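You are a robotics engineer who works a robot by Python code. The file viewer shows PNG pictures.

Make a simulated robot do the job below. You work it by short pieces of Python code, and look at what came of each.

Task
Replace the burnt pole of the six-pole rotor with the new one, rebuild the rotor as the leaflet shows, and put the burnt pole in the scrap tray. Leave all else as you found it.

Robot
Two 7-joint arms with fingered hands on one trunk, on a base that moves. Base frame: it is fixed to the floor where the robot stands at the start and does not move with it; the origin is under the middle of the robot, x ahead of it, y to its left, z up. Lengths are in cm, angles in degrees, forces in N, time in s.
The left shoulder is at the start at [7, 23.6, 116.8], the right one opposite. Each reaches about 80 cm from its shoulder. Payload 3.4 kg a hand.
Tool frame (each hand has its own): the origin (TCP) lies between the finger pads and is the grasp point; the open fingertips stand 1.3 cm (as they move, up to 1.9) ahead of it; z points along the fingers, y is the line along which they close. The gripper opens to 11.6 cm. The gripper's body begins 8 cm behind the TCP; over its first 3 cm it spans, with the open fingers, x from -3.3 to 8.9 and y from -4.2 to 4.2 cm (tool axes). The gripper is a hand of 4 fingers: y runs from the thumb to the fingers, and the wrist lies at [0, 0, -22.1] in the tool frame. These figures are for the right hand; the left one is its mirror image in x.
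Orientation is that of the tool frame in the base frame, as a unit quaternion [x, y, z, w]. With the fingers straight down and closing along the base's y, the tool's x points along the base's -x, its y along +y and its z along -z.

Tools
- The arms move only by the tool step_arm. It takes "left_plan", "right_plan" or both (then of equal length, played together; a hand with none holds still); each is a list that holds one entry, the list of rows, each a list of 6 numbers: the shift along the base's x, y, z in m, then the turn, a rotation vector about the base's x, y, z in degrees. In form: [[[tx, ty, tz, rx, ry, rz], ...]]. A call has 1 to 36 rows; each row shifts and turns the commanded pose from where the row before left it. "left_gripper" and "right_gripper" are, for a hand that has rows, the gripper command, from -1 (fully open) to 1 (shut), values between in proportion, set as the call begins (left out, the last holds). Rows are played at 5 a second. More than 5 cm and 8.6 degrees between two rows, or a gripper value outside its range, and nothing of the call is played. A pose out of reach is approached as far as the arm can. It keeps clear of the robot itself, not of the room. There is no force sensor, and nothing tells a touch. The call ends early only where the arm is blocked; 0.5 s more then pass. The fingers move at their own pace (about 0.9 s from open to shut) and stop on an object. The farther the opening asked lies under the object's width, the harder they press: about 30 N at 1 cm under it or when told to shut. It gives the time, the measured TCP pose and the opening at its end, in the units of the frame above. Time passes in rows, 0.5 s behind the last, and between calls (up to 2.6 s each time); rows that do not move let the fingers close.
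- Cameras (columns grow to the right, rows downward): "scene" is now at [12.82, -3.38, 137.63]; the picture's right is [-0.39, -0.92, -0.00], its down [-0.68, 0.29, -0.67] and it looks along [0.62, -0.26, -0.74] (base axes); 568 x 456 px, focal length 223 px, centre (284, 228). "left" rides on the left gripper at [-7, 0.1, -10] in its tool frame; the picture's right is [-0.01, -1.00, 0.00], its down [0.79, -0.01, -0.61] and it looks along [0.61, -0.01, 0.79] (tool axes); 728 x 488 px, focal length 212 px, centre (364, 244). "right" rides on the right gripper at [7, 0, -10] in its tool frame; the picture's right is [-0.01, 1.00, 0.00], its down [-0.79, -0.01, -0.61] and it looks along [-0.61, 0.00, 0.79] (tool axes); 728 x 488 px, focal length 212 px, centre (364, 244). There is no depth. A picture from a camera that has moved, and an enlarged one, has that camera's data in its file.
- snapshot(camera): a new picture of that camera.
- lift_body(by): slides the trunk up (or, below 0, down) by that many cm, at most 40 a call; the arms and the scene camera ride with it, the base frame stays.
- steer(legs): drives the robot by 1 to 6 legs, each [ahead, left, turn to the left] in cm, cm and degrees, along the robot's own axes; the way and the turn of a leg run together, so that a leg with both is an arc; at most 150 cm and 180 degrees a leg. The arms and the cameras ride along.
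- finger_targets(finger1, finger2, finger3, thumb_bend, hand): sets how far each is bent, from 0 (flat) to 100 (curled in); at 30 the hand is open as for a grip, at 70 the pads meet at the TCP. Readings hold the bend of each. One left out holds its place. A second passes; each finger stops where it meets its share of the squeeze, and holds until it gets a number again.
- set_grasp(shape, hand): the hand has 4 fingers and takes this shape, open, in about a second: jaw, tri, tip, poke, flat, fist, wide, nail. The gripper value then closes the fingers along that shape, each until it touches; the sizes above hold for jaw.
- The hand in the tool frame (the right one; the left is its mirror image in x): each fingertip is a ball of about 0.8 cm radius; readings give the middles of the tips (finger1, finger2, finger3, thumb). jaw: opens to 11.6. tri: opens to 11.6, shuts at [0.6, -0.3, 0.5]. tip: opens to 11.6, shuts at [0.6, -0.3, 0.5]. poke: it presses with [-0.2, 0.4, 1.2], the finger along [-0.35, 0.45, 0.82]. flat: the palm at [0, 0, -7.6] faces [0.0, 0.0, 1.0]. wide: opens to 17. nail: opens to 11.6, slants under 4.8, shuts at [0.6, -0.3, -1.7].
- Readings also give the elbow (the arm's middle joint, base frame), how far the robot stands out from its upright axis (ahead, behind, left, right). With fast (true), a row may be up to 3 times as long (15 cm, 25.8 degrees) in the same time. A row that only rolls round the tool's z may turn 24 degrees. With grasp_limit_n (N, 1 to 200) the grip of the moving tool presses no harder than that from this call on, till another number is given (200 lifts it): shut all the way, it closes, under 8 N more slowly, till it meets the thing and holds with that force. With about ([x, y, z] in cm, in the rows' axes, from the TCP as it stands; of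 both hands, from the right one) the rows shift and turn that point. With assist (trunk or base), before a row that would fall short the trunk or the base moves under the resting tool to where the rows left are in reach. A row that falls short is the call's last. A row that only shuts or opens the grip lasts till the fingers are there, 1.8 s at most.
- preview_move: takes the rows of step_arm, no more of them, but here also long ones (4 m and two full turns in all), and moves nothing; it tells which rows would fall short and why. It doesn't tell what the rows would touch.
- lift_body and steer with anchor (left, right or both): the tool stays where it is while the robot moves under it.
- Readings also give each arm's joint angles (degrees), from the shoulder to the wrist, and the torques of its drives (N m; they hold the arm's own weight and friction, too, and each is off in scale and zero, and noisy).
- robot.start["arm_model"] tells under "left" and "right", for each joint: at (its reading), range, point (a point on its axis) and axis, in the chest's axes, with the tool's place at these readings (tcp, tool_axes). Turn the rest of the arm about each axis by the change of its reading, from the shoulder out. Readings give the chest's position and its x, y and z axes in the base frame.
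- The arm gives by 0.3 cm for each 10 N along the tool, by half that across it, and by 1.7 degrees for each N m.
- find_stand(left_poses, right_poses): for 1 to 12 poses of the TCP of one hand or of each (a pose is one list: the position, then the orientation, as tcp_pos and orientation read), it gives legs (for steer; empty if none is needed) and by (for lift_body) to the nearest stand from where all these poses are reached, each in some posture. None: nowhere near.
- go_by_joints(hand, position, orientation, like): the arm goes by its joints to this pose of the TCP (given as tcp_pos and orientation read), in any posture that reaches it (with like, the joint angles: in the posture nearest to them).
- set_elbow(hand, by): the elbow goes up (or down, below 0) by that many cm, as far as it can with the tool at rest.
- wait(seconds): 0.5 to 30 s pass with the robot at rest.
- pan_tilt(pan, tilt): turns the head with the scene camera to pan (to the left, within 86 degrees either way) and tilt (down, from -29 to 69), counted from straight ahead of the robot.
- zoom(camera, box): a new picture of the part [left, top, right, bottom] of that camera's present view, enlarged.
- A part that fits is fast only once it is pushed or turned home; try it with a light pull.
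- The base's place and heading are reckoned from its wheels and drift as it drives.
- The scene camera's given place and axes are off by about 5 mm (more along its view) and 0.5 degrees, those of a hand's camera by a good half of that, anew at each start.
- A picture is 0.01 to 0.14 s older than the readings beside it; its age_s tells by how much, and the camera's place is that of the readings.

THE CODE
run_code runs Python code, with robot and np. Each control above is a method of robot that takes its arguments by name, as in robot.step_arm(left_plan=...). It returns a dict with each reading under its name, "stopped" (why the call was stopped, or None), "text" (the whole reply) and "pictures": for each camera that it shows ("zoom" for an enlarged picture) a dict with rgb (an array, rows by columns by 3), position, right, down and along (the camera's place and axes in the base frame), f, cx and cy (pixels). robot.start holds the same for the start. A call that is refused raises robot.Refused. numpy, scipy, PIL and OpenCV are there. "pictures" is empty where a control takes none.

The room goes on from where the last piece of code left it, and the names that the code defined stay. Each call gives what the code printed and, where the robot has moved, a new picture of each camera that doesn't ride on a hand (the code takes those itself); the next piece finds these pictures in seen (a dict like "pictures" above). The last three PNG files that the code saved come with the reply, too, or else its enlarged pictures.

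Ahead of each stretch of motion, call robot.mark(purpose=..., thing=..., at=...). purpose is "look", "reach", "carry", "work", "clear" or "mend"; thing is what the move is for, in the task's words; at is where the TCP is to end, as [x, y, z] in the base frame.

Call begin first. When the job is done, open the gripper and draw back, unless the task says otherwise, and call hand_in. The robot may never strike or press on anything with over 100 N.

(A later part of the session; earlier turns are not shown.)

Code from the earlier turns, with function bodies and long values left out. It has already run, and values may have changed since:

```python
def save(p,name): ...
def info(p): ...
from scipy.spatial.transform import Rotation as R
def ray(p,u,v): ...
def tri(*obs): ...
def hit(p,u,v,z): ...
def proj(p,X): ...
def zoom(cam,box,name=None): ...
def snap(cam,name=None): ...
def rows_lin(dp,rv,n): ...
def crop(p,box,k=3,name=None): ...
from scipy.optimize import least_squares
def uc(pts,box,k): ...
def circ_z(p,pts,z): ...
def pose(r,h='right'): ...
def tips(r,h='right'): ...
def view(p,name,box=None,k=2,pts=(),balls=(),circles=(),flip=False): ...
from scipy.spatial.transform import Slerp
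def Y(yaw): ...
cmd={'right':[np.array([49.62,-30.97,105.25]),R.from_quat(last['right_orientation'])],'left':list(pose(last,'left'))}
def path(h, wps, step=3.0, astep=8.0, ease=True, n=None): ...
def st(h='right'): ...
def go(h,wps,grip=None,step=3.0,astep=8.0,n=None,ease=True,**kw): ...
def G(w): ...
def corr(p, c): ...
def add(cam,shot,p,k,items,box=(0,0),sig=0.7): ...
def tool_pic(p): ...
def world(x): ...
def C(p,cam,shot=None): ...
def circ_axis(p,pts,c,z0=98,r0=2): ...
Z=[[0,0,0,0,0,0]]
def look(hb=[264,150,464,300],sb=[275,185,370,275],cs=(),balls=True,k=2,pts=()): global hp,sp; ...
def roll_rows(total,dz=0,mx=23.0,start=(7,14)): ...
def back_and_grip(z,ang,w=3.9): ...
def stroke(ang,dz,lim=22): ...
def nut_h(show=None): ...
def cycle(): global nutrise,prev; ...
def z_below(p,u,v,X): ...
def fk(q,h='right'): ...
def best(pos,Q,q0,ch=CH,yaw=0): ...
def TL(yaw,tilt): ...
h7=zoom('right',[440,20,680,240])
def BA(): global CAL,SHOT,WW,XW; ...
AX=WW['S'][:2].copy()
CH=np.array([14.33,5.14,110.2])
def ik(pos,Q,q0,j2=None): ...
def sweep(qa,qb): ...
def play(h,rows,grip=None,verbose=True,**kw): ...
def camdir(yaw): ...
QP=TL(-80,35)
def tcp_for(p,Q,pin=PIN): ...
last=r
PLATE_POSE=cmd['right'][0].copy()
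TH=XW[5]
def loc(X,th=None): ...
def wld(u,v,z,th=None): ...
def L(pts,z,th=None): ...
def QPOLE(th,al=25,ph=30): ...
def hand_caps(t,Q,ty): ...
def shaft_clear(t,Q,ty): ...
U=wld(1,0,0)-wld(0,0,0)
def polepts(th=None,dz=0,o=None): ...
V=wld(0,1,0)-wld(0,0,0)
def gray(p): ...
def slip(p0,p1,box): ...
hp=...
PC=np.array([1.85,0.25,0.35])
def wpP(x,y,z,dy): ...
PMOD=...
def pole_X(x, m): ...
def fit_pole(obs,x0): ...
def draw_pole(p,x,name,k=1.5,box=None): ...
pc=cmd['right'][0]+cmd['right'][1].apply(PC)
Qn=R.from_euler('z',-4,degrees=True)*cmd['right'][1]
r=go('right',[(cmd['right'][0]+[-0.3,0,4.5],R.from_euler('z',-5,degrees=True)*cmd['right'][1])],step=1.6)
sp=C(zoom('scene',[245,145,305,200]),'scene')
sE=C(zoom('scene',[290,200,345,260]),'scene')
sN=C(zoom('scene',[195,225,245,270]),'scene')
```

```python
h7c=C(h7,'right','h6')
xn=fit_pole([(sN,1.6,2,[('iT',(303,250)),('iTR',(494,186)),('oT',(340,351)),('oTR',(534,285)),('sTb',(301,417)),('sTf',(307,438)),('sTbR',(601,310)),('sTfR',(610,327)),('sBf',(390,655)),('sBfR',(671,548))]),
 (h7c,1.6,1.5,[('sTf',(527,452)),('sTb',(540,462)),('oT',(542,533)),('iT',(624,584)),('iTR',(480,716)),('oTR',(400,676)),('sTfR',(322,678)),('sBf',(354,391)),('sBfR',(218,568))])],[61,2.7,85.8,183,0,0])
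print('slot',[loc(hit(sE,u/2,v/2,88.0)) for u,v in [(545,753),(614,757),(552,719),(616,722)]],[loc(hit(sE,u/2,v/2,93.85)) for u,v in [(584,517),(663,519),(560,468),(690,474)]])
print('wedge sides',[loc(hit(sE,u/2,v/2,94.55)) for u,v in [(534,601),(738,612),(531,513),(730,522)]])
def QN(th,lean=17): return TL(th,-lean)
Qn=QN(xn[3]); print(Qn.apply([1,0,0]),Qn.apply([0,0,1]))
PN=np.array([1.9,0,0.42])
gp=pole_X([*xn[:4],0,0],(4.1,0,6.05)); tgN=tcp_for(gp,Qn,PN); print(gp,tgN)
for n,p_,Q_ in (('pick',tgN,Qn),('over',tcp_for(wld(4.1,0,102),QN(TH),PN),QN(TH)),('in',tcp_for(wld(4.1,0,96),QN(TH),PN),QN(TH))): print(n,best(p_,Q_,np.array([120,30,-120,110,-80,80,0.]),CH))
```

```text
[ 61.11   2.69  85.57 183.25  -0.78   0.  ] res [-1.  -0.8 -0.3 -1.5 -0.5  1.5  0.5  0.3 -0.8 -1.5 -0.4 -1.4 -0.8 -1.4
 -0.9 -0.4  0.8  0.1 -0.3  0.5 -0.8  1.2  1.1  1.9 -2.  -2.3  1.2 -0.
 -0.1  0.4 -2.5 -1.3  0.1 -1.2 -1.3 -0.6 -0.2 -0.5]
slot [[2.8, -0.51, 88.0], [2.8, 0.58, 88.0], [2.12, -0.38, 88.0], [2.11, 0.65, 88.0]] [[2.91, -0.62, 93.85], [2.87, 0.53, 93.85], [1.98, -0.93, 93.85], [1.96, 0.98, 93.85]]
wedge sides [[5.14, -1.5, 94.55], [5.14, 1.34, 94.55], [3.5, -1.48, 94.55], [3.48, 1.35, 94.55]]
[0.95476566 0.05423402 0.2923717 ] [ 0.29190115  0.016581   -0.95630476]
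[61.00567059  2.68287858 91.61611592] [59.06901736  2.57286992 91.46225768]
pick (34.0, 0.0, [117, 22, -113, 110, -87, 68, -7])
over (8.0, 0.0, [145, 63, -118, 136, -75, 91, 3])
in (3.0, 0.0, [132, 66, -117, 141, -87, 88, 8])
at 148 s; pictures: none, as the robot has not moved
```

```python
def QN(th,lean=14): return TL(th,-lean)
Qn=QN(183.25)
gp=np.array([61.0,2.68,91.62]); tgN=tcp_for(gp,Qn,PN)
sl=Slerp([0,1],R.concatenate([cmd['right'][1],Qn]))
wp=[([76,-20,101],sl(0.15)),([66,-9,101],sl(0.55)),(tgN+[0.3,-0.6,6],sl(0.95)),(tgN+[0,0,2.6],Qn)]
rows=path('right',wp,step=3.5)
t,Q=cmd['right'][0].copy(),cmd['right'][1]
for w in rows:
    t=t+np.array(w[:3])*100;Q=R.from_rotvec(np.radians(w[3:]))*Q;print(min(shaft_clear(t,Q,3.5).values()),np.round(t+Q.apply([7,0,-10])).astype(int).tolist(),end=' | ')
robot.mark(purpose="reach",thing="new pole",at=[float(x) for x in tgN])
r=play('right',rows,G(4.6))
xn0=[*xn[:4],0,0]
look(hb=[264,110,464,290],sb=[180,205,260,280],k=1.5,pts=[pole_X(xn0,m) for m in PMOD.values()])
```

```text
19.84 [79, -14, 103] | 17.99 [78, -13, 104] | 16.15 [76, -13, 105] | 14.21 [74, -11, 106] | 12.04 [73, -10, 107] | 10.0 [72, -9, 108] | 8.49 [71, -7, 108] | 8.02 [70, -6, 109] | 8.82 [69, -4, 109] | 10.38 [69, -2, 110] | 11.08 [68, -1, 111] | 10.78 [67, 0, 111] | 11.17 [66, 1, 111] | 12.04 [65, 2, 111] | 13.03 [65, 3, 110] | 13.91 [64, 3, 110] | 14.56 [64, 3, 109] | 14.98 [64, 3, 108] | 15.27 [63, 3, 106] | t=153.1 cmd [59.06  2.57 94.17] meas-cmd [0.07 0.11 0.06] rot err [-0.29 -0.14  0.06] w 4.61 j [127.5, 18.2, -118.0, 107.1, -73.0, 64.6, -13.7] tq [10.5, 1.16, 5.48, -2.6, -0.18, -0.05, -0.02]
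   tips [[1.91, 3.11, 0.44], [-1.87, 3.14, 0.44], [-1.93, -3.09, 0.43], [1.81, -3.06, 0.56]] bend [54.0, 54.0, 54.0, 54.0]
at 153 s; pictures: scene, a.png, b.png
```

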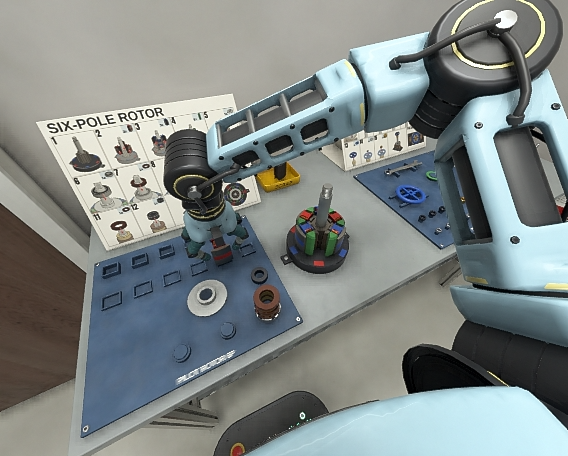

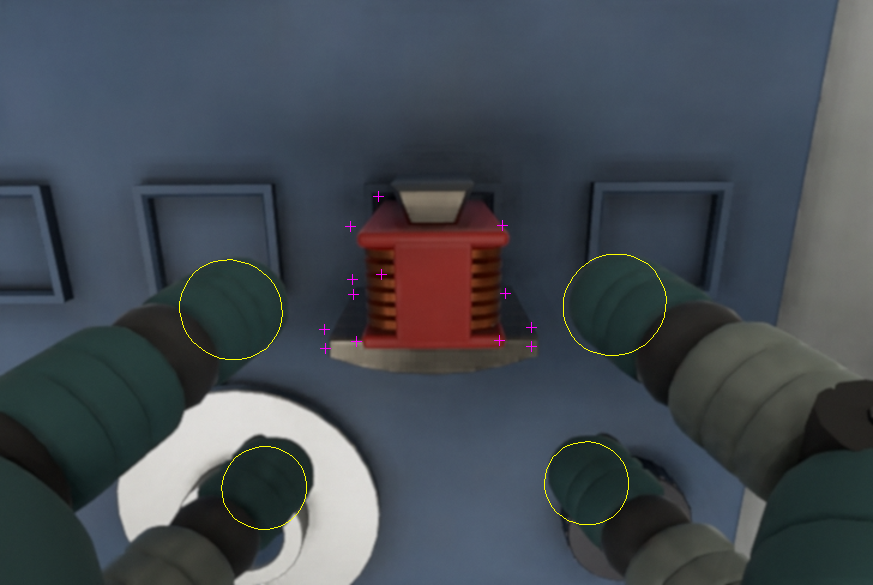

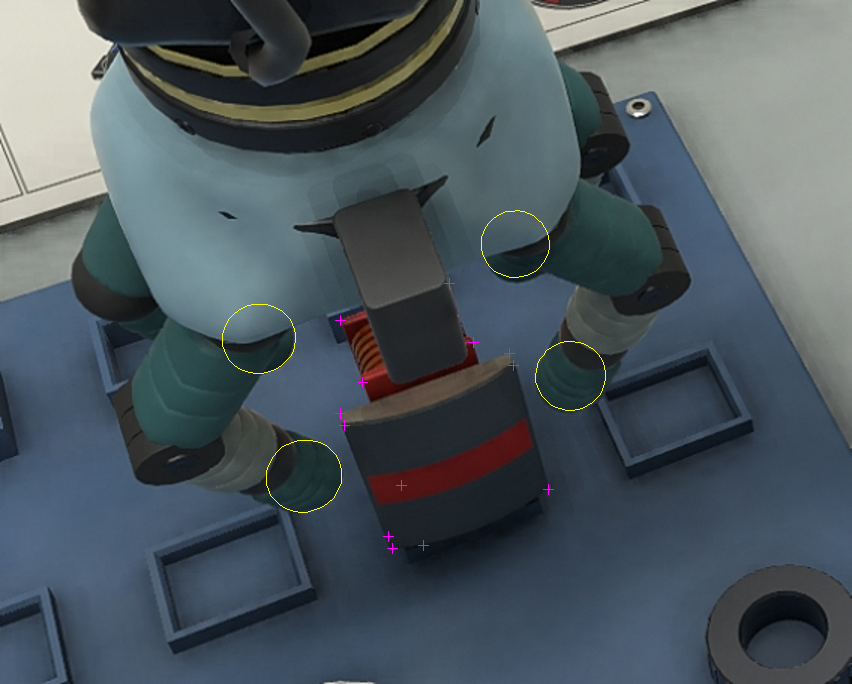

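```python
def in_tool(p):  # same picture, with the calibrated camera in the tool frame
    return corr(tool_pic(p),CAL['right'])
def at_pose(p,t,Q):
    q=in_tool(p); q=dict(q); q['position']=t+Q.apply(q['position'])
    for a in ('right','down','along'): q[a]=Q.apply(q[a])
    return q
PMOD['iBR']=(2.95,1.35,0)
H=6.88
for n in PMOD:
    u,v,z=PMOD[n]; PMOD[n]=(u,v,{7.0:H,6.15:H-0.83,0.85:0.83}.get(z,z))
hq=at_pose(hp,*cmd['right'])
obs=[(hq,1.2,1.2,[('iT',(357,238)),('iTR',(510,237)),('oT',(361,347)),('oTR',(505,346)),('sTb',(330,340)),('sTbR',(538,339)),('sTf',(331,357)),('sTfR',(537,355)),('iB',(381,203)),('iBR',(485,203))])]
xq=fit_pole(obs,xn0)
print('top centre',pole_X(xq,(4.1,0,H)))
def fit_up(obs,x0,z):
    s=least_squares(lambda x:np.concatenate([(proj(p,pole_X([x[0],x[1],z,x[2],0,0],PMOD[n]))-np.array(uv)/k)/sg for p,k,sg,L_ in obs for n,uv in L_]),x0);print(np.round(s.x,2),np.round(s.fun,1));return s.x
xu=fit_up(obs,[61,2.7,183],85.7)
```

```text
[ 6.087e+01  2.650e+00  8.592e+01  1.832e+02 -7.000e-02 -3.200e-01] res [ 0.1 -1.3 -0.6 -1.1  1.1  2.5 -0.   2.6 -0.  -1.6 -0.4 -1.7  0.2 -0.
 -0.4  0.6  1.3  0.2 -1.3 -0.1]
top centre [60.78309093  2.60826157 92.80297088]
[ 60.83   2.62 183.31] [ 0.7 -0.4 -1.9 -0.4  1.8  1.9 -1.   2.   1.2 -2.  -1.5 -2.2  1.4 -0.7
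 -1.5 -0.1  2.5  0.9 -0.9  0.4]
at 153 s; pictures: none, as the robot has not moved
```

```python
gp=np.array([60.73,2.61,91.72]); tgN=tcp_for(gp,Qn,PN)
r=go('right',[(tgN+[0,0,1.2],None),(tgN,None)],step=0.9)
r=play('right',Z*8,1,grasp_limit_n=200)
look(hb=[284,140,444,270],sb=[180,205,260,280],k=1.5)
print(np.round(tips(last),2))
```

```text
t=154.4 cmd [58.79  2.5  91.67] meas-cmd [ 0.15 -0.02 -0.03] rot err [-0.4  -0.03  0.05] w 4.61 j [125.6, 17.5, -119.9, 108.7, -76.1, 62.0, -11.0] tq [9.69, 0.28, 5.24, -2.85, -0.25, -0.14, 0.0]
   tips [[1.91, 3.11, 0.44], [-1.87, 3.14, 0.44], [-1.93, -3.09, 0.43], [1.81, -3.06, 0.56]] bend [54.0, 54.0, 54.0, 54.0]
t=156.8 cmd [58.79  2.5  91.67] meas-cmd [ 0.18 -0.01 -0.08] rot err [-0.29 -0.03  0.06] w 1.73 j [125.6, 17.4, -120.0, 108.6, -76.1, 61.9, -11.0] tq [10.69, 0.31, 6.2, -2.83, -0.19, -0.15, -0.03]
   tips [[1.87, 1.94, 0.37], [-1.96, 0.51, 0.4], [-1.89, -0.53, 0.3], [1.79, -1.82, 0.4]] bend [63.0, 71.0, 72.0, 61.0]
[[60.98  0.66 91.69]
 [57.2   1.87 90.73]
 [57.18  2.91 90.84]
 [60.7   4.41 91.63]]
at 157 s; pictures: scene, a.png, b.png
```

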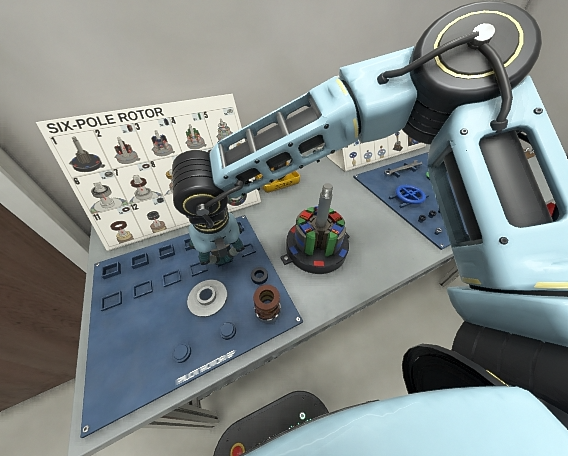

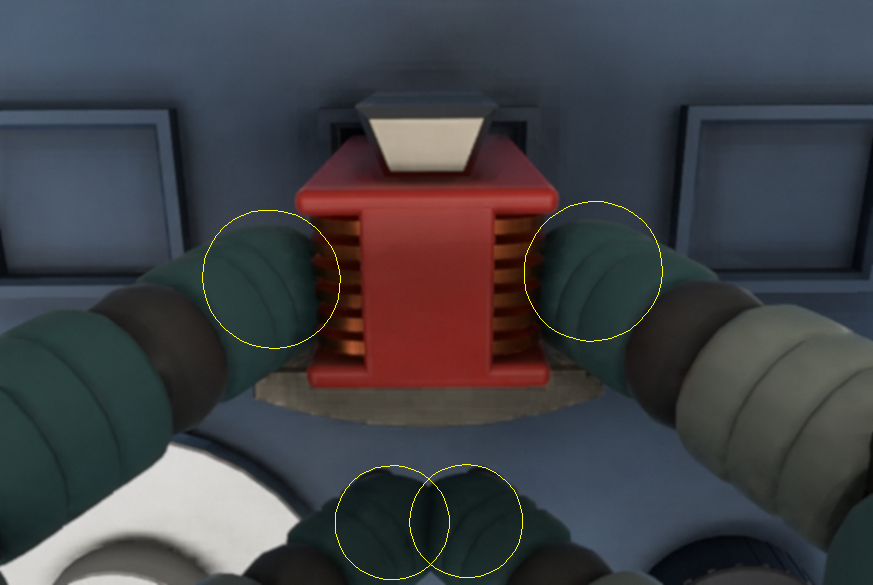

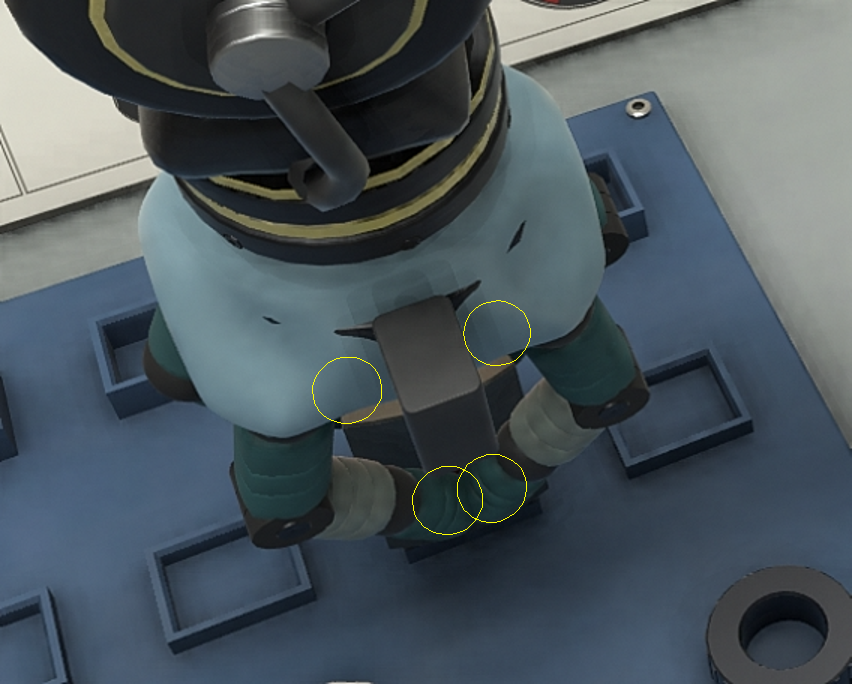

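```python
hpN0=hp; refN=(cmd['right'][0].copy(),cmd['right'][1])
robot.mark(purpose="carry",thing="new pole",at=[float(x) for x in tcp_for(wld(4.13,0,96.2),QN(TH),PN)])
r=go('right',[(tgN+[0,0,2.5],None)],step=0.7)
hp=C(zoom('right',[284,140,444,270]),'right'); view(hp,'a.png',k=1.2)
print('top',slip(hpN0,hp,(255,150,460,325)),'foot',slip(hpN0,hp,(300,85,410,150)))
```

```text
t=158.3 cmd [58.79  2.5  94.17] meas-cmd [ 0.08  0.02 -0.05] rot err [-0.31  0.08  0.18] w 1.74 j [127.4, 18.7, -117.5, 108.0, -73.3, 65.0, -13.1] tq [11.72, 1.56, 6.6, -3.83, -0.34, -0.07, -0.07]
   tips [[1.87, 1.77, 0.44], [-1.89, 0.52, 0.33], [-1.87, -0.36, 0.32], [1.79, -1.82, 0.4]] bend [63.0, 72.0, 72.0, 61.0]
top (1, 1, 0.98) foot (-1, 1, 0.99)
at 158 s; pictures: scene, a.png
```

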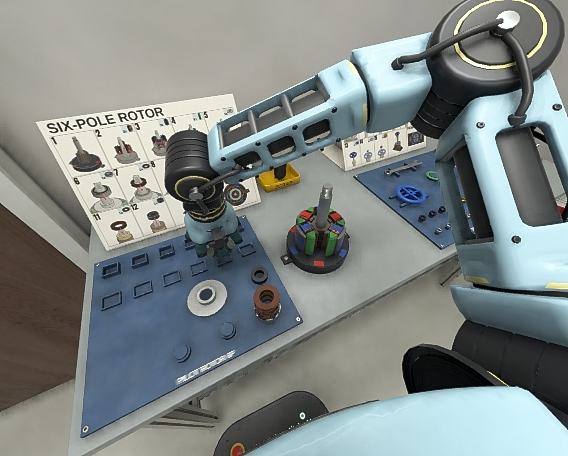

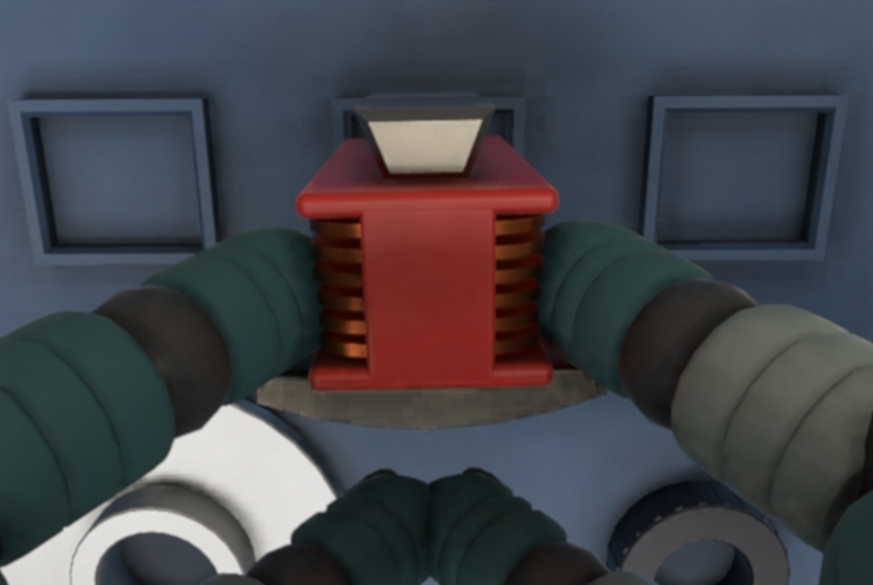

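```python
Qr=QN(TH)
def wpN(p,th): Q=QN(th); return (tcp_for(p,Q,PN),Q)
wp=[wpN([59.5,0.5,98],179),wpN([54,-9.5,102.0],166),wpN(wld(5.8,-2.2,102.1),155),wpN(wld(4.2,0,101.75),TH)]
rows=path('right',wp,step=2.4)
t,Q=cmd['right'][0].copy(),cmd['right'][1]
for w in rows:
    t=t+np.array(w[:3])*100;Q=R.from_rotvec(np.radians(w[3:]))*Q;print(min(shaft_clear(t,Q,[1.8,.5,.5,1.8]).values()),loc(t+Q.apply(PN)),end=' | ')
r=play('right',rows)
hp=C(zoom('right',[284,100,444,270]),'right'); view(hp,'a.png',k=1.8,box=(80,0,650,488))
sp=C(zoom('scene',[285,185,355,265]),'scene'); view(sp,'b.png',k=2)
```

```text
16.04 [5.92, -21.81, 95.69] | 15.18 [5.98, -20.9, 97.14] | 14.01 [6.05, -19.64, 98.32] | 12.35 [6.17, -17.79, 99.43] | 10.25 [6.33, -15.34, 100.54] | 8.02 [6.46, -12.51, 101.43] | 6.16 [6.48, -9.67, 101.94] | 4.99 [6.43, -7.03, 102.04] | 4.51 [6.37, -4.58, 102.08] | 3.88 [5.97, -2.6, 102.1] | 3.13 [5.19, -1.17, 102.0] | 2.51 [4.2, -0.0, 101.75] | t=161.3 cmd [ 50.38 -17.38 101.7 ] meas-cmd [ 0.15  0.08 -0.06] rot err [-0.3   0.14 -0.05] w 1.74 j [147.3, 61.7, -120.3, 134.0, -71.3, 89.7, 1.7] tq [6.77, -4.5, 5.99, -3.58, -0.54, 0.07, 0.01]
   tips [[1.87, 1.77, 0.44], [-1.89, 0.52, 0.33], [-1.87, -0.36, 0.32], [1.79, -1.82, 0.4]] bend [63.0, 72.0, 72.0, 61.0]
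at 161 s; pictures: scene, a.png, b.png
```

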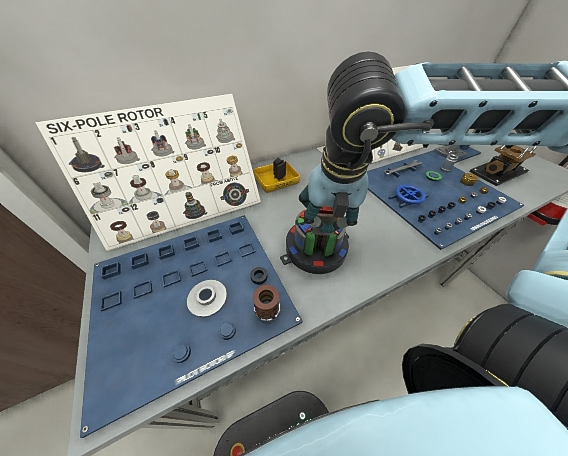

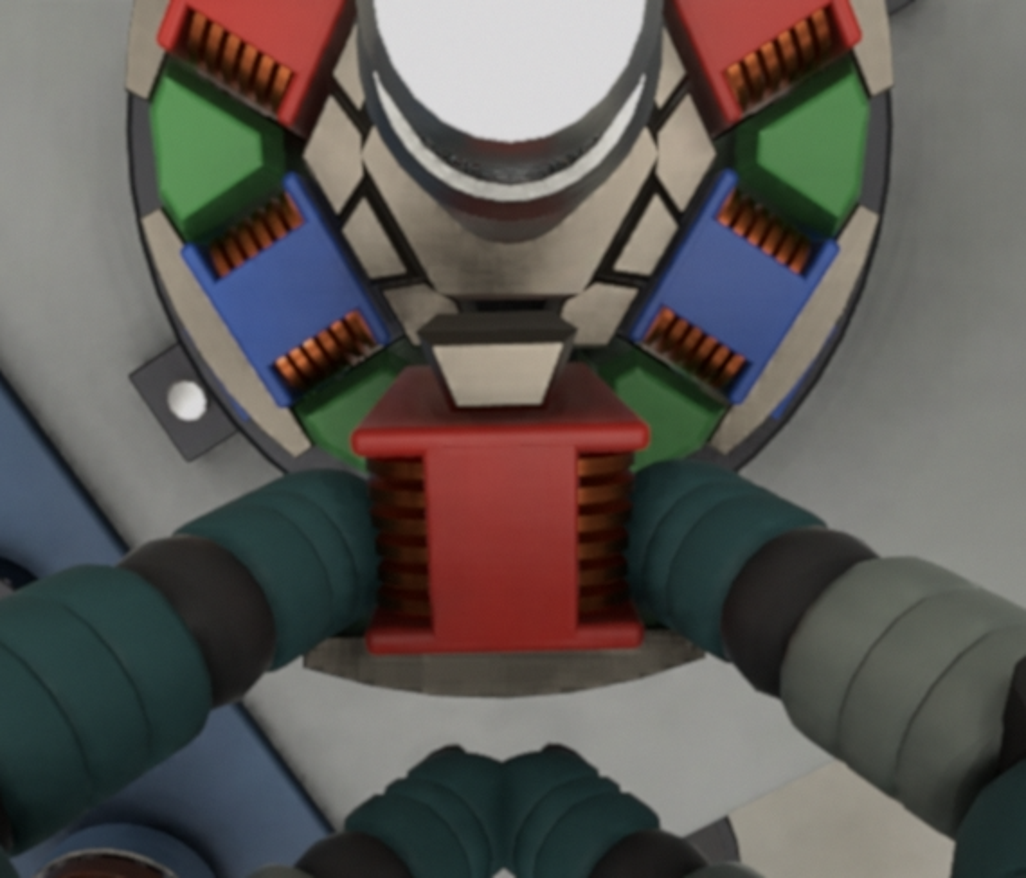

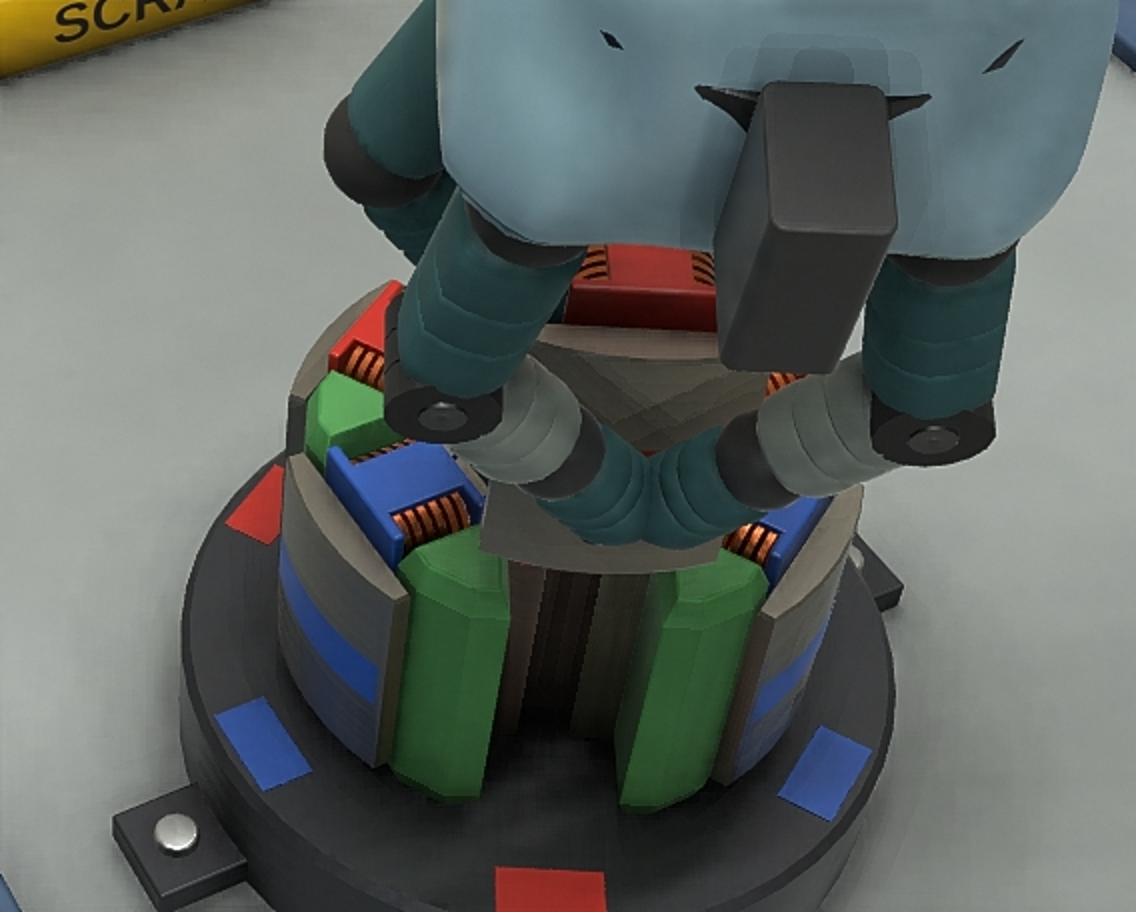

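```python
def rot_X(x,k,m):
    return np.array(x[:3])+R.from_euler('z',x[3]+60*k,degrees=True).apply(m)
def fit_rotor(p,L_,box,k):
    s=least_squares(lambda x:np.concatenate([proj(p,rot_X(x,kk,PMOD[n]))-(np.array(box)+np.array(uv)/k) for kk,n,uv in L_]),[*AX,88.05,TH])
    print('rotor',np.round(s.x,2),np.round(s.fun,1)); return s.x
hq=at_pose(hp,*cmd['right'])
xr=fit_rotor(hq,[(-1,'iT',(291,172)),(-1,'iTR',(390,341)),(-1,'oT',(181,247)),(-1,'oTR',(288,407)),(-1,'sTb',(160,209)),(-1,'sTf',(142,219)),(-1,'sTbR',(310,447)),(-1,'sTfR',(296,456)),
 (1,'iT',(632,338)),(1,'iTR',(733,170)),(1,'oT',(738,404)),(1,'oTR',(840,243)),(1,'sTb',(710,446)),(1,'sTf',(724,453)),(1,'sTbR',(861,207)),(1,'sTfR',(879,216)),(-2,'iTR',(300,134)),(-2,'oTR',(160,43)),(2,'iT',(716,133)),(2,'oT',(862,40))],(80,0),1.8)
def ob(L_,box,k): return [(n,(box[0]*k+u,box[1]*k+v)) for n,(u,v) in L_]
xq=fit_pole([(hq,1.8,1,ob([('iT',(352,437)),('iTR',(650,433)),('oT',(367,653)),('oTR',(644,648)),('iB',(405,367)),('iBR',(590,363)),('sTf',(304,667)),('sTfR',(705,656))],(80,0),1.8))],[*wld(4,0,95.7),TH,0,0])
def rel(xq,xr,m): return np.round(R.from_euler('z',-xr[3],degrees=True).apply(pole_X(xq,m)-xr[:3])-m,2)
for m in [(2.95,0,0),(2.5,0,0.83),(5.05,0,0.83),(4.1,0,H)]: print(m,rel(xq,xr,np.array(m)))
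print('yaw',xq[3]-xr[3])
# the same fit on the picture where the pole stood upright in its nest
h0=at_pose(hpN0,*refN)
x0_=fit_pole([(h0,1.2,1,[('iT',(295,199)),('iTR',(559,197)),('oT',(307,387)),('oTR',(550,385)),('iB',(349,137)),('iBR',(506,136)),('sTf',(254,399)),('sTfR',(606,391))])],xn0)
```

```text
rotor [ 55.8  -20.24  87.8  153.26] [ 1.1  1.   0.6 -0.2 -0.9  2.6 -3.8  2.   4.2 -0.8  2.9  1.5  3.8 -2.5
  0.8 -0.8 -0.8  1.  -3.   1.   1.7  2.7  1.   3.3 -2.3 -2.8  0.7 -0.
 -4.1 -1.3 -2.7  1.5 -5.8 -4.  -2.2  0.2  8.1 -4.5  1.   0.1]
[ 52.34 -18.29  95.95 153.99   0.58  -0.95] res [-0.7 -0.9  0.6 -2.   0.   2.1 -0.2  1.6  0.4 -0.2 -0.6  0.1  2.6 -1.
 -2.1  0.5]
(2.95, 0, 0) [-0.03 -0.2   8.17]
(2.5, 0, 0.83) [-0.03 -0.19  8.17]
(5.05, 0, 0.83) [-0.03 -0.16  8.15]
(4.1, 0, 6.88) [ 0.03 -0.07  8.15]
yaw 0.7372169925533001
[ 60.96   2.65  85.97 183.58   0.62  -0.46] res [-0.1 -2.  -0.8 -3.   1.1  3.   0.4  2.1 -1.5  0.2  1.3 -0.6  3.2 -1.1
 -3.7  1.8]
at 161 s; pictures: none, as the robot has not moved
```

```python
hpN1=hp
pc=cmd['right'][0]+cmd['right'][1].apply(PN)
Qi=R.from_rotvec(U*np.radians(0.6))*R.from_euler('z',-0.5,degrees=True)*cmd['right'][1]
pc=pc+V*0.12+U*0.03
r=go('right',[(tcp_for(pc+[0,0,-0.4],Qi,PN),Qi),(tcp_for(pc+[0,0,-1.75],Qi,PN),Qi)],step=0.45)
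hp=C(zoom('right',[284,100,444,270]),'right'); view(hp,'a.png',k=1.5,box=(80,0,650,488))
print('slip',slip(hpN1,hp,(275,230,440,370)))
sp=C(zoom('scene',[285,195,355,265]),'scene'); view(sp,'b.png',k=1.6)
```

```text
t=162.9 cmd [ 50.31 -17.46  99.95] meas-cmd [ 0.18 -0.   -0.04] rot err [-0.12  0.18  0.04] w 1.74 j [145.3, 61.9, -121.6, 135.8, -74.0, 88.4, 3.5] tq [7.72, -3.63, 6.17, -3.47, -0.37, 0.08, -0.04]
   tips [[1.87, 1.77, 0.44], [-1.89, 0.52, 0.33], [-1.87, -0.36, 0.32], [1.79, -1.82, 0.4]] bend [63.0, 72.0, 72.0, 61.0]
slip (0, 0, 1.0)
at 163 s; pictures: scene, a.png, b.png
```

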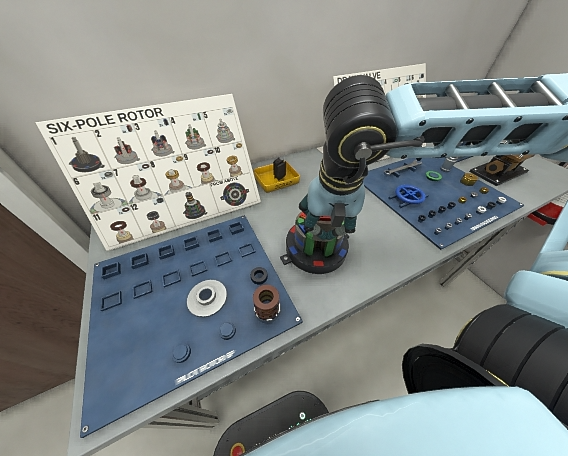

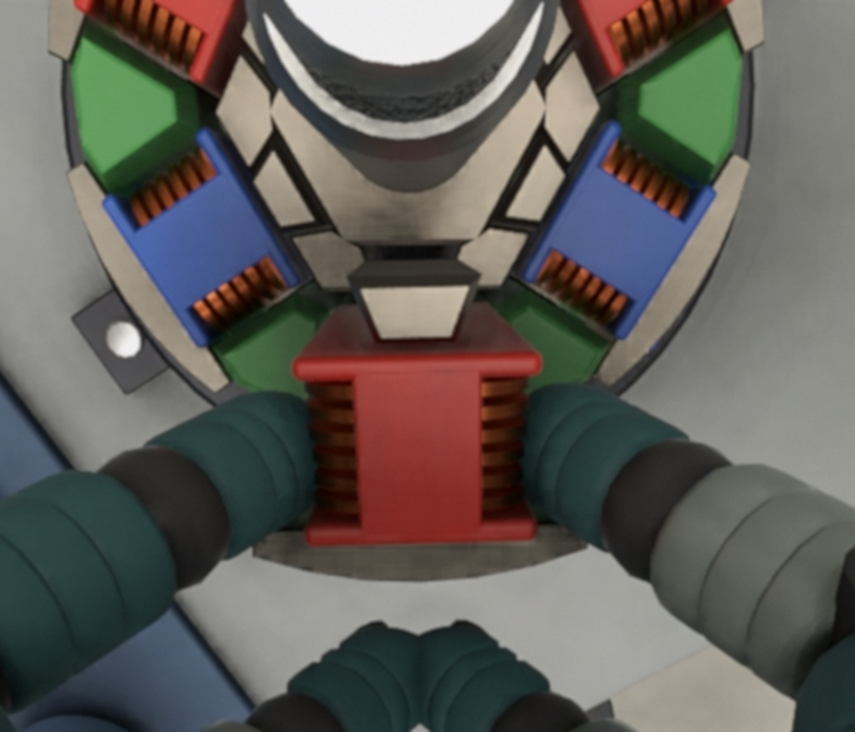

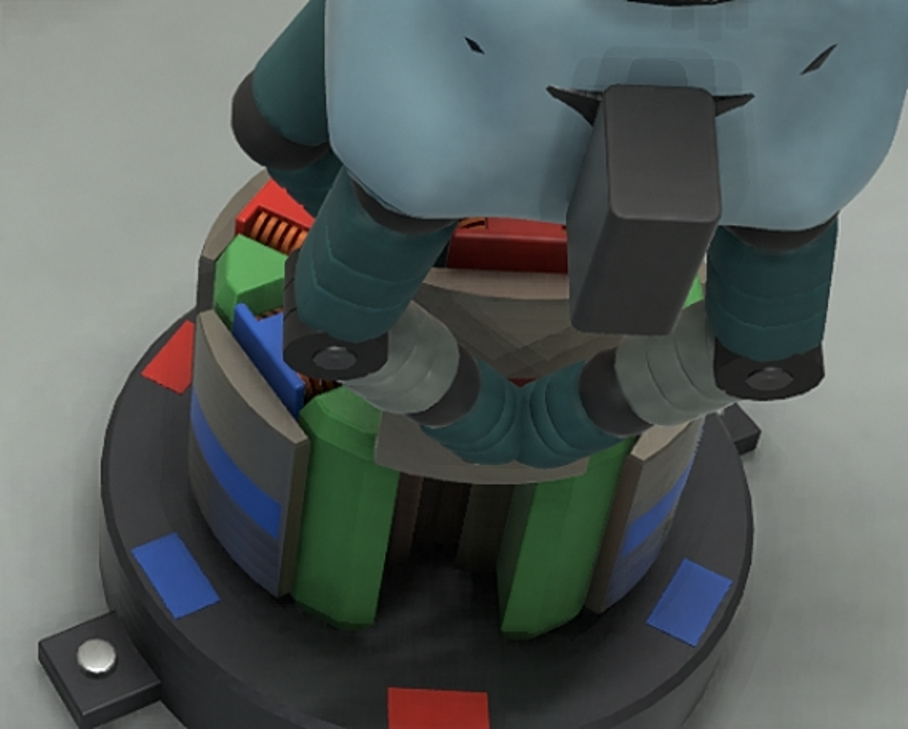

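```python
r=go('right',[(tcp_for(pc+[0,0,-3.3],Qi,PN),Qi)],step=0.4)
hp=C(zoom('right',[284,100,444,270]),'right'); s_=slip(hpN1,hp,(275,230,440,370)); print('slip',s_,slip(hpN1,hp,(315,170,400,230)))
if abs(s_[0])+abs(s_[1])<5 and last['right_joint torques'][0]>5:
    r=go('right',[(tcp_for(pc+[0,0,-5.6],Qi,PN),Qi)],step=0.5)
    hp=C(zoom('right',[284,100,444,270]),'right'); print('slip',slip(hpN1,hp,(275,230,440,370)))
view(hp,'a.png',k=1.5,box=(80,0,650,488))
sp=C(zoom('scene',[285,195,355,265]),'scene'); view(sp,'b.png',k=1.6)
print([loc(x) for x in tips(last)])
```

```text
t=165.0 cmd [ 50.31 -17.46  98.4 ] meas-cmd [0.19 0.02 0.08] rot err [-0.16  0.07  0.15] w 1.74 j [143.5, 62.3, -122.7, 137.2, -76.6, 86.9, 4.6] tq [6.59, -4.38, 5.95, -2.64, -0.34, -0.03, -0.01]
   tips [[1.87, 1.77, 0.44], [-1.89, 0.52, 0.33], [-1.87, -0.36, 0.32], [1.79, -1.82, 0.4]] bend [63.0, 72.0, 72.0, 61.0]
slip (0, 1, 0.99) (0, 0, 0.97)
t=166.5 cmd [ 50.31 -17.46  96.1 ] meas-cmd [0.06 0.06 0.02] rot err [-0.03  0.04  0.05] w 1.74 j [140.8, 62.8, -124.5, 138.9, -80.9, 84.6, 6.2] tq [6.7, -3.38, 5.54, -2.37, -0.39, 0.26, 0.04]
   tips [[1.87, 1.77, 0.44], [-1.89, 0.52, 0.33], [-1.87, -0.36, 0.32], [1.82, -1.83, 0.3]] bend [63.0, 72.0, 72.0, 61.0]
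slip (0, -1, 0.95)
[[4.24, 1.81, 96.16], [7.91, 0.54, 95.35], [7.88, -0.34, 95.35], [4.3, -1.79, 96.25]]
at 167 s; pictures: scene, a.png, b.png
```

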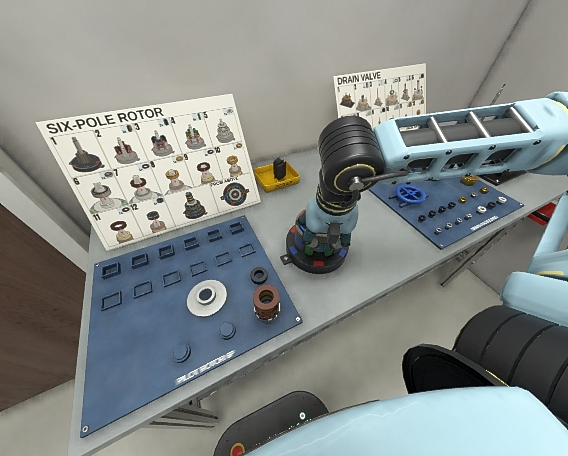

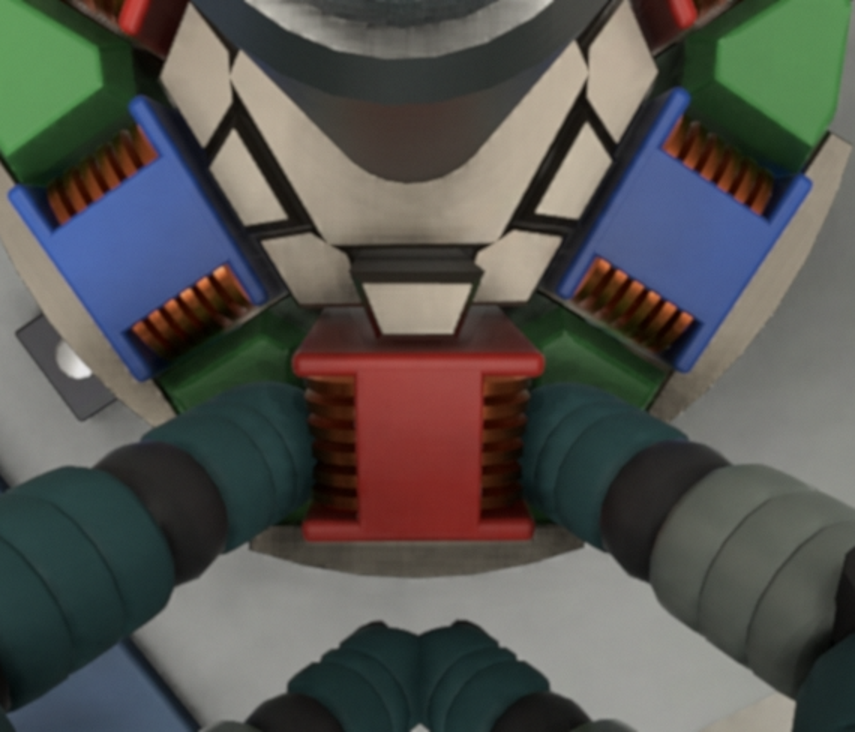

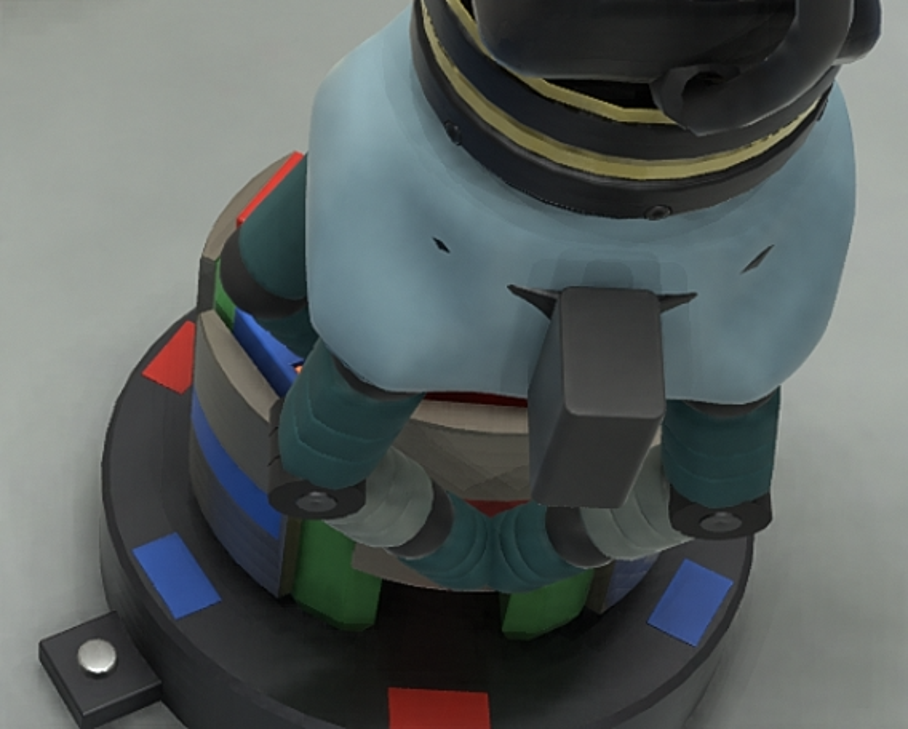

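```python
robot.mark(purpose="carry",thing="new pole",at=[50.31,-17.46,96.0])
r=play('right',[[0,0,-0.001,0,0,0]]+Z*4,1,grasp_limit_n=3)
hp=C(zoom('right',[284,100,444,270]),'right'); view(hp,'a.png',k=1.3,box=(80,0,650,488))
print([loc(x) for x in tips(last)])
```

```text
t=168.2 cmd [ 50.31 -17.46  96.  ] meas-cmd [-0.02  0.04  0.  ] rot err [-0.17 -0.04  0.04] w 0.87 j [140.7, 62.8, -124.6, 139.0, -81.1, 84.5, 6.4] tq [5.8, -3.61, 4.91, -1.9, -0.24, -0.02, 0.01]
   tips [[1.86, 1.41, 0.4], [-1.98, 0.69, 0.49], [-1.95, -0.76, 0.47], [1.77, -1.54, 0.32]] bend [66.0, 70.0, 70.0, 65.0]
[[4.32, 1.5, 96.08], [8.02, 0.77, 95.05], [7.98, -0.68, 95.06], [4.4, -1.45, 96.1]]
at 168 s; pictures: scene, a.png
```

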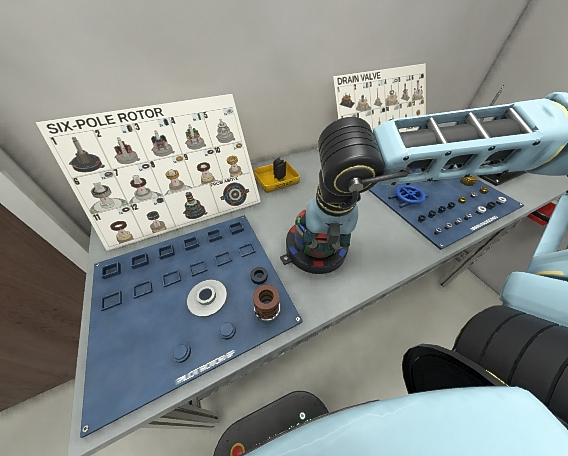

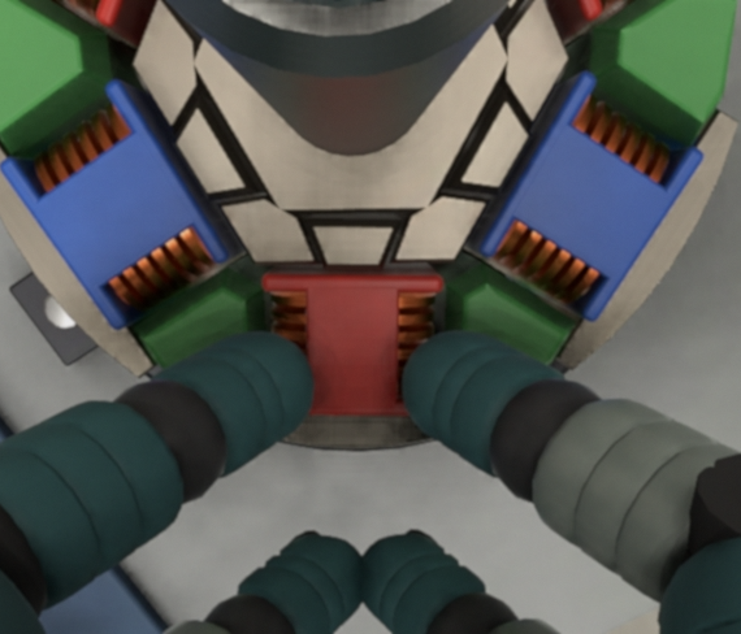

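```python
view(hp,'a.png',k=1.8,box=(60,0,670,380))
hq=at_pose(hp,*cmd['right'])
L_=[(-1,'iT',(113,78)),(-1,'iTR',(232,256)),(-1,'oT',(1,161)),(-1,'oTR',(117,328)),(1,'iT',(481,250)),(1,'iTR',(590,72)),(1,'oT',(592,319)),(1,'oTR',(704,152))]
xr=fit_rotor(hq,[(k_,n,(u,v)) for k_,n,(u,v) in L_],(80,0),1.3)
for dz in (0,0.2,0.5): print(dz,[np.round((proj(hq,rot_X(xr,0,np.array(PMOD[n])+[0,0,dz]))-[80,0])*1.3) for n in ('iT','iTR')],np.round((proj(hq,rot_X(xr,0,np.array([5.8,0,H-.83+dz])))-[80,0])*1.3))
```

```text
rotor [ 55.98 -20.27  87.85 153.29] [ 3.3 -1.3 -2.  -1.  -0.7  1.1  0.3  0.2 -0.3  0.8 -3.5 -1.6  2.2  1.7
  0.8  0.4]
0 [array([266., 276.]), array([445., 273.])] [359. 441.]
0.2 [array([265., 277.]), array([446., 274.])] [359. 444.]
0.5 [array([262., 279.]), array([448., 276.])] [359. 449.]
at 168 s; pictures: a.png
```

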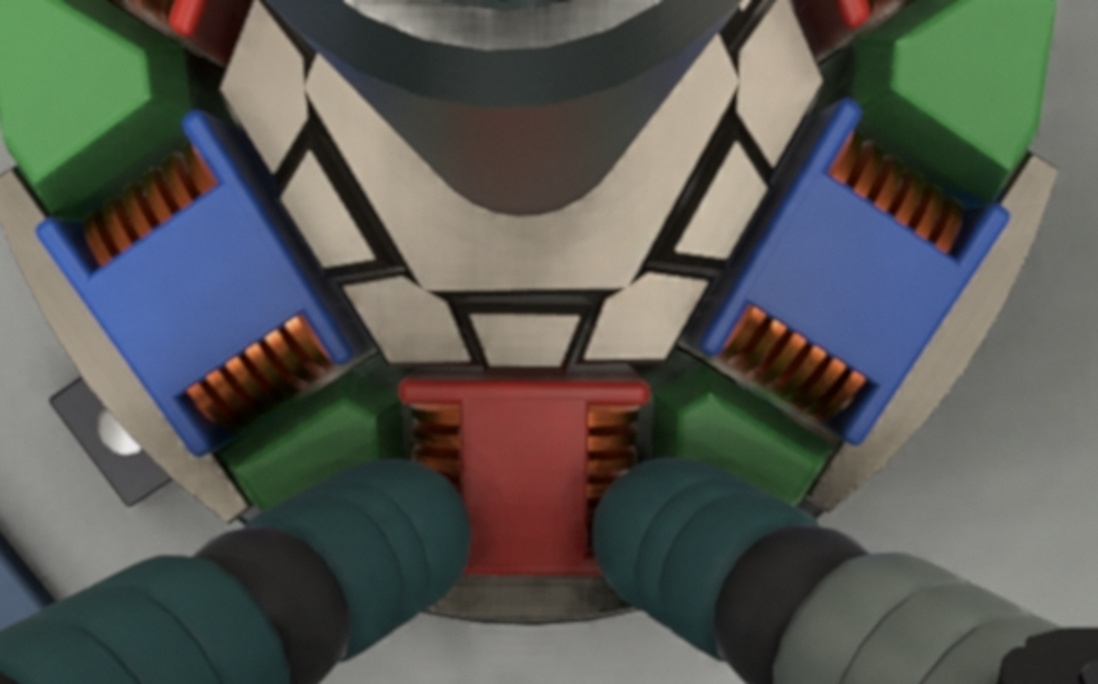

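```python
robot.mark(purpose="reach",thing="end plate",at=[float(x) for x in PLATE_POSE])
sl=Slerp([0,1],R.concatenate([cmd['right'][1],QP]))
c0=cmd['right'][0].copy()
wp=[(c0+U*0.5+[0,0,3.5],None),([50,-9,101.5],sl(0.3)),([51.5,1.5,98],sl(0.7))]
rows=path('right',wp,step=3)
t,Q=cmd['right'][0].copy(),cmd['right'][1]
for w in rows:
    t=t+np.array(w[:3])*100;Q=R.from_rotvec(np.radians(w[3:]))*Q;print(min(shaft_clear(t,Q,3.2).values()),loc(t+Q.apply([7,0,-10])),end=' | ')
r=play('right',rows,G(4.7),grasp_limit_n=18)
sF=C(zoom('scene',[290,200,345,260]),'scene'); view(sF,'b.png',k=2)
```

```text
3.34 [2.08, 0.09, 109.44] | 3.55 [2.3, 0.03, 110.88] | 3.39 [2.31, -1.12, 111.3] | 3.05 [2.59, -2.86, 111.63] | 3.12 [3.2, -5.2, 111.84] | 3.66 [4.12, -8.02, 111.87] | 4.97 [5.26, -11.02, 111.69] | 6.65 [6.44, -13.79, 111.28] | 8.49 [7.66, -16.35, 110.66] | 9.89 [8.91, -18.73, 109.87] | 11.14 [10.13, -20.86, 108.96] | 12.46 [11.29, -22.71, 108.01] | 13.74 [12.34, -24.26, 107.06] | 14.75 [13.3, -25.57, 106.14] | 15.71 [14.18, -26.69, 105.26] | 16.64 [15.01, -27.68, 104.38] | t=172.1 cmd [51.5  1.5 98. ] meas-cmd [-0.09  0.17 -0.13] rot err [-0.31 -0.05  0.08] w 4.71 j [121.0, 4.9, -105.3, 96.0, -63.3, 102.1, -67.4] tq [9.42, 1.48, 5.44, -2.92, -0.06, 0.38, -0.06]
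   tips [[1.88, 3.1, 0.41], [-1.93, 3.11, 0.56], [-1.85, -3.12, 0.5], [1.81, -3.2, 0.54]] bend [54.0, 54.0, 54.0, 54.0]
at 172 s; pictures: scene, b.png
```

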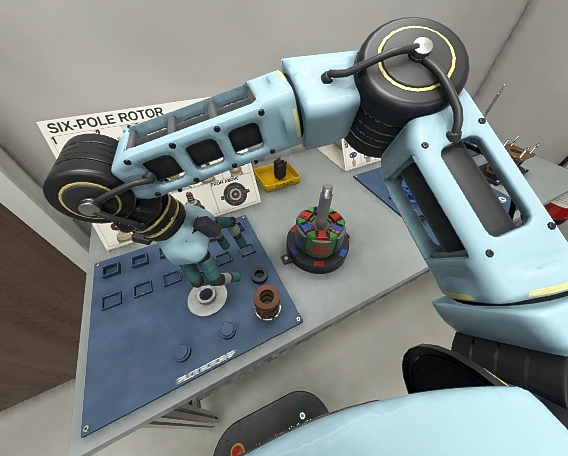

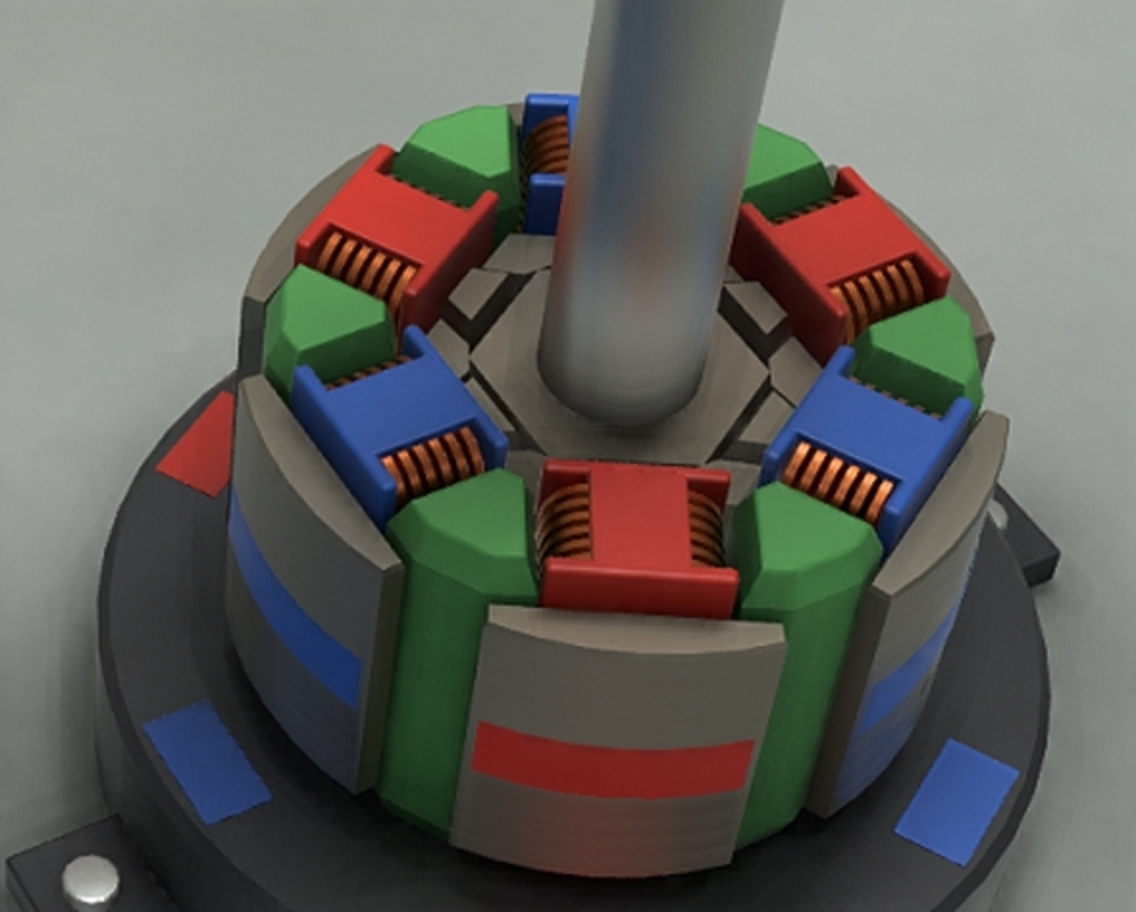

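```python
r=go('right',[(PLATE_POSE+[0,-0.6,4.5],QP),(PLATE_POSE+[0,0,1.2],QP)],step=2.5)
hp=C(zoom('right',[264,110,464,290]),'right'); hq=at_pose(hp,*cmd['right'])
view(hq,'a.png',k=1.5,circles=[(52.5,8.0,86.35,4.06),(52.5,8.0,87.63,1.88)])
```

```text
t=174.3 cmd [52.67  6.81 90.03] meas-cmd [ 0.08  0.13 -0.14] rot err [-0.01 -0.11 -0.1 ] w 4.71 j [112.4, -15.1, -113.3, 80.6, -70.4, 100.9, -103.7] tq [9.58, 2.76, 4.77, -2.16, -0.08, 0.32, -0.01]
   tips [[1.88, 3.1, 0.41], [-1.93, 3.11, 0.56], [-1.85, -3.12, 0.5], [1.81, -3.2, 0.54]] bend [54.0, 54.0, 54.0, 54.0]
at 174 s; pictures: scene, a.png
```

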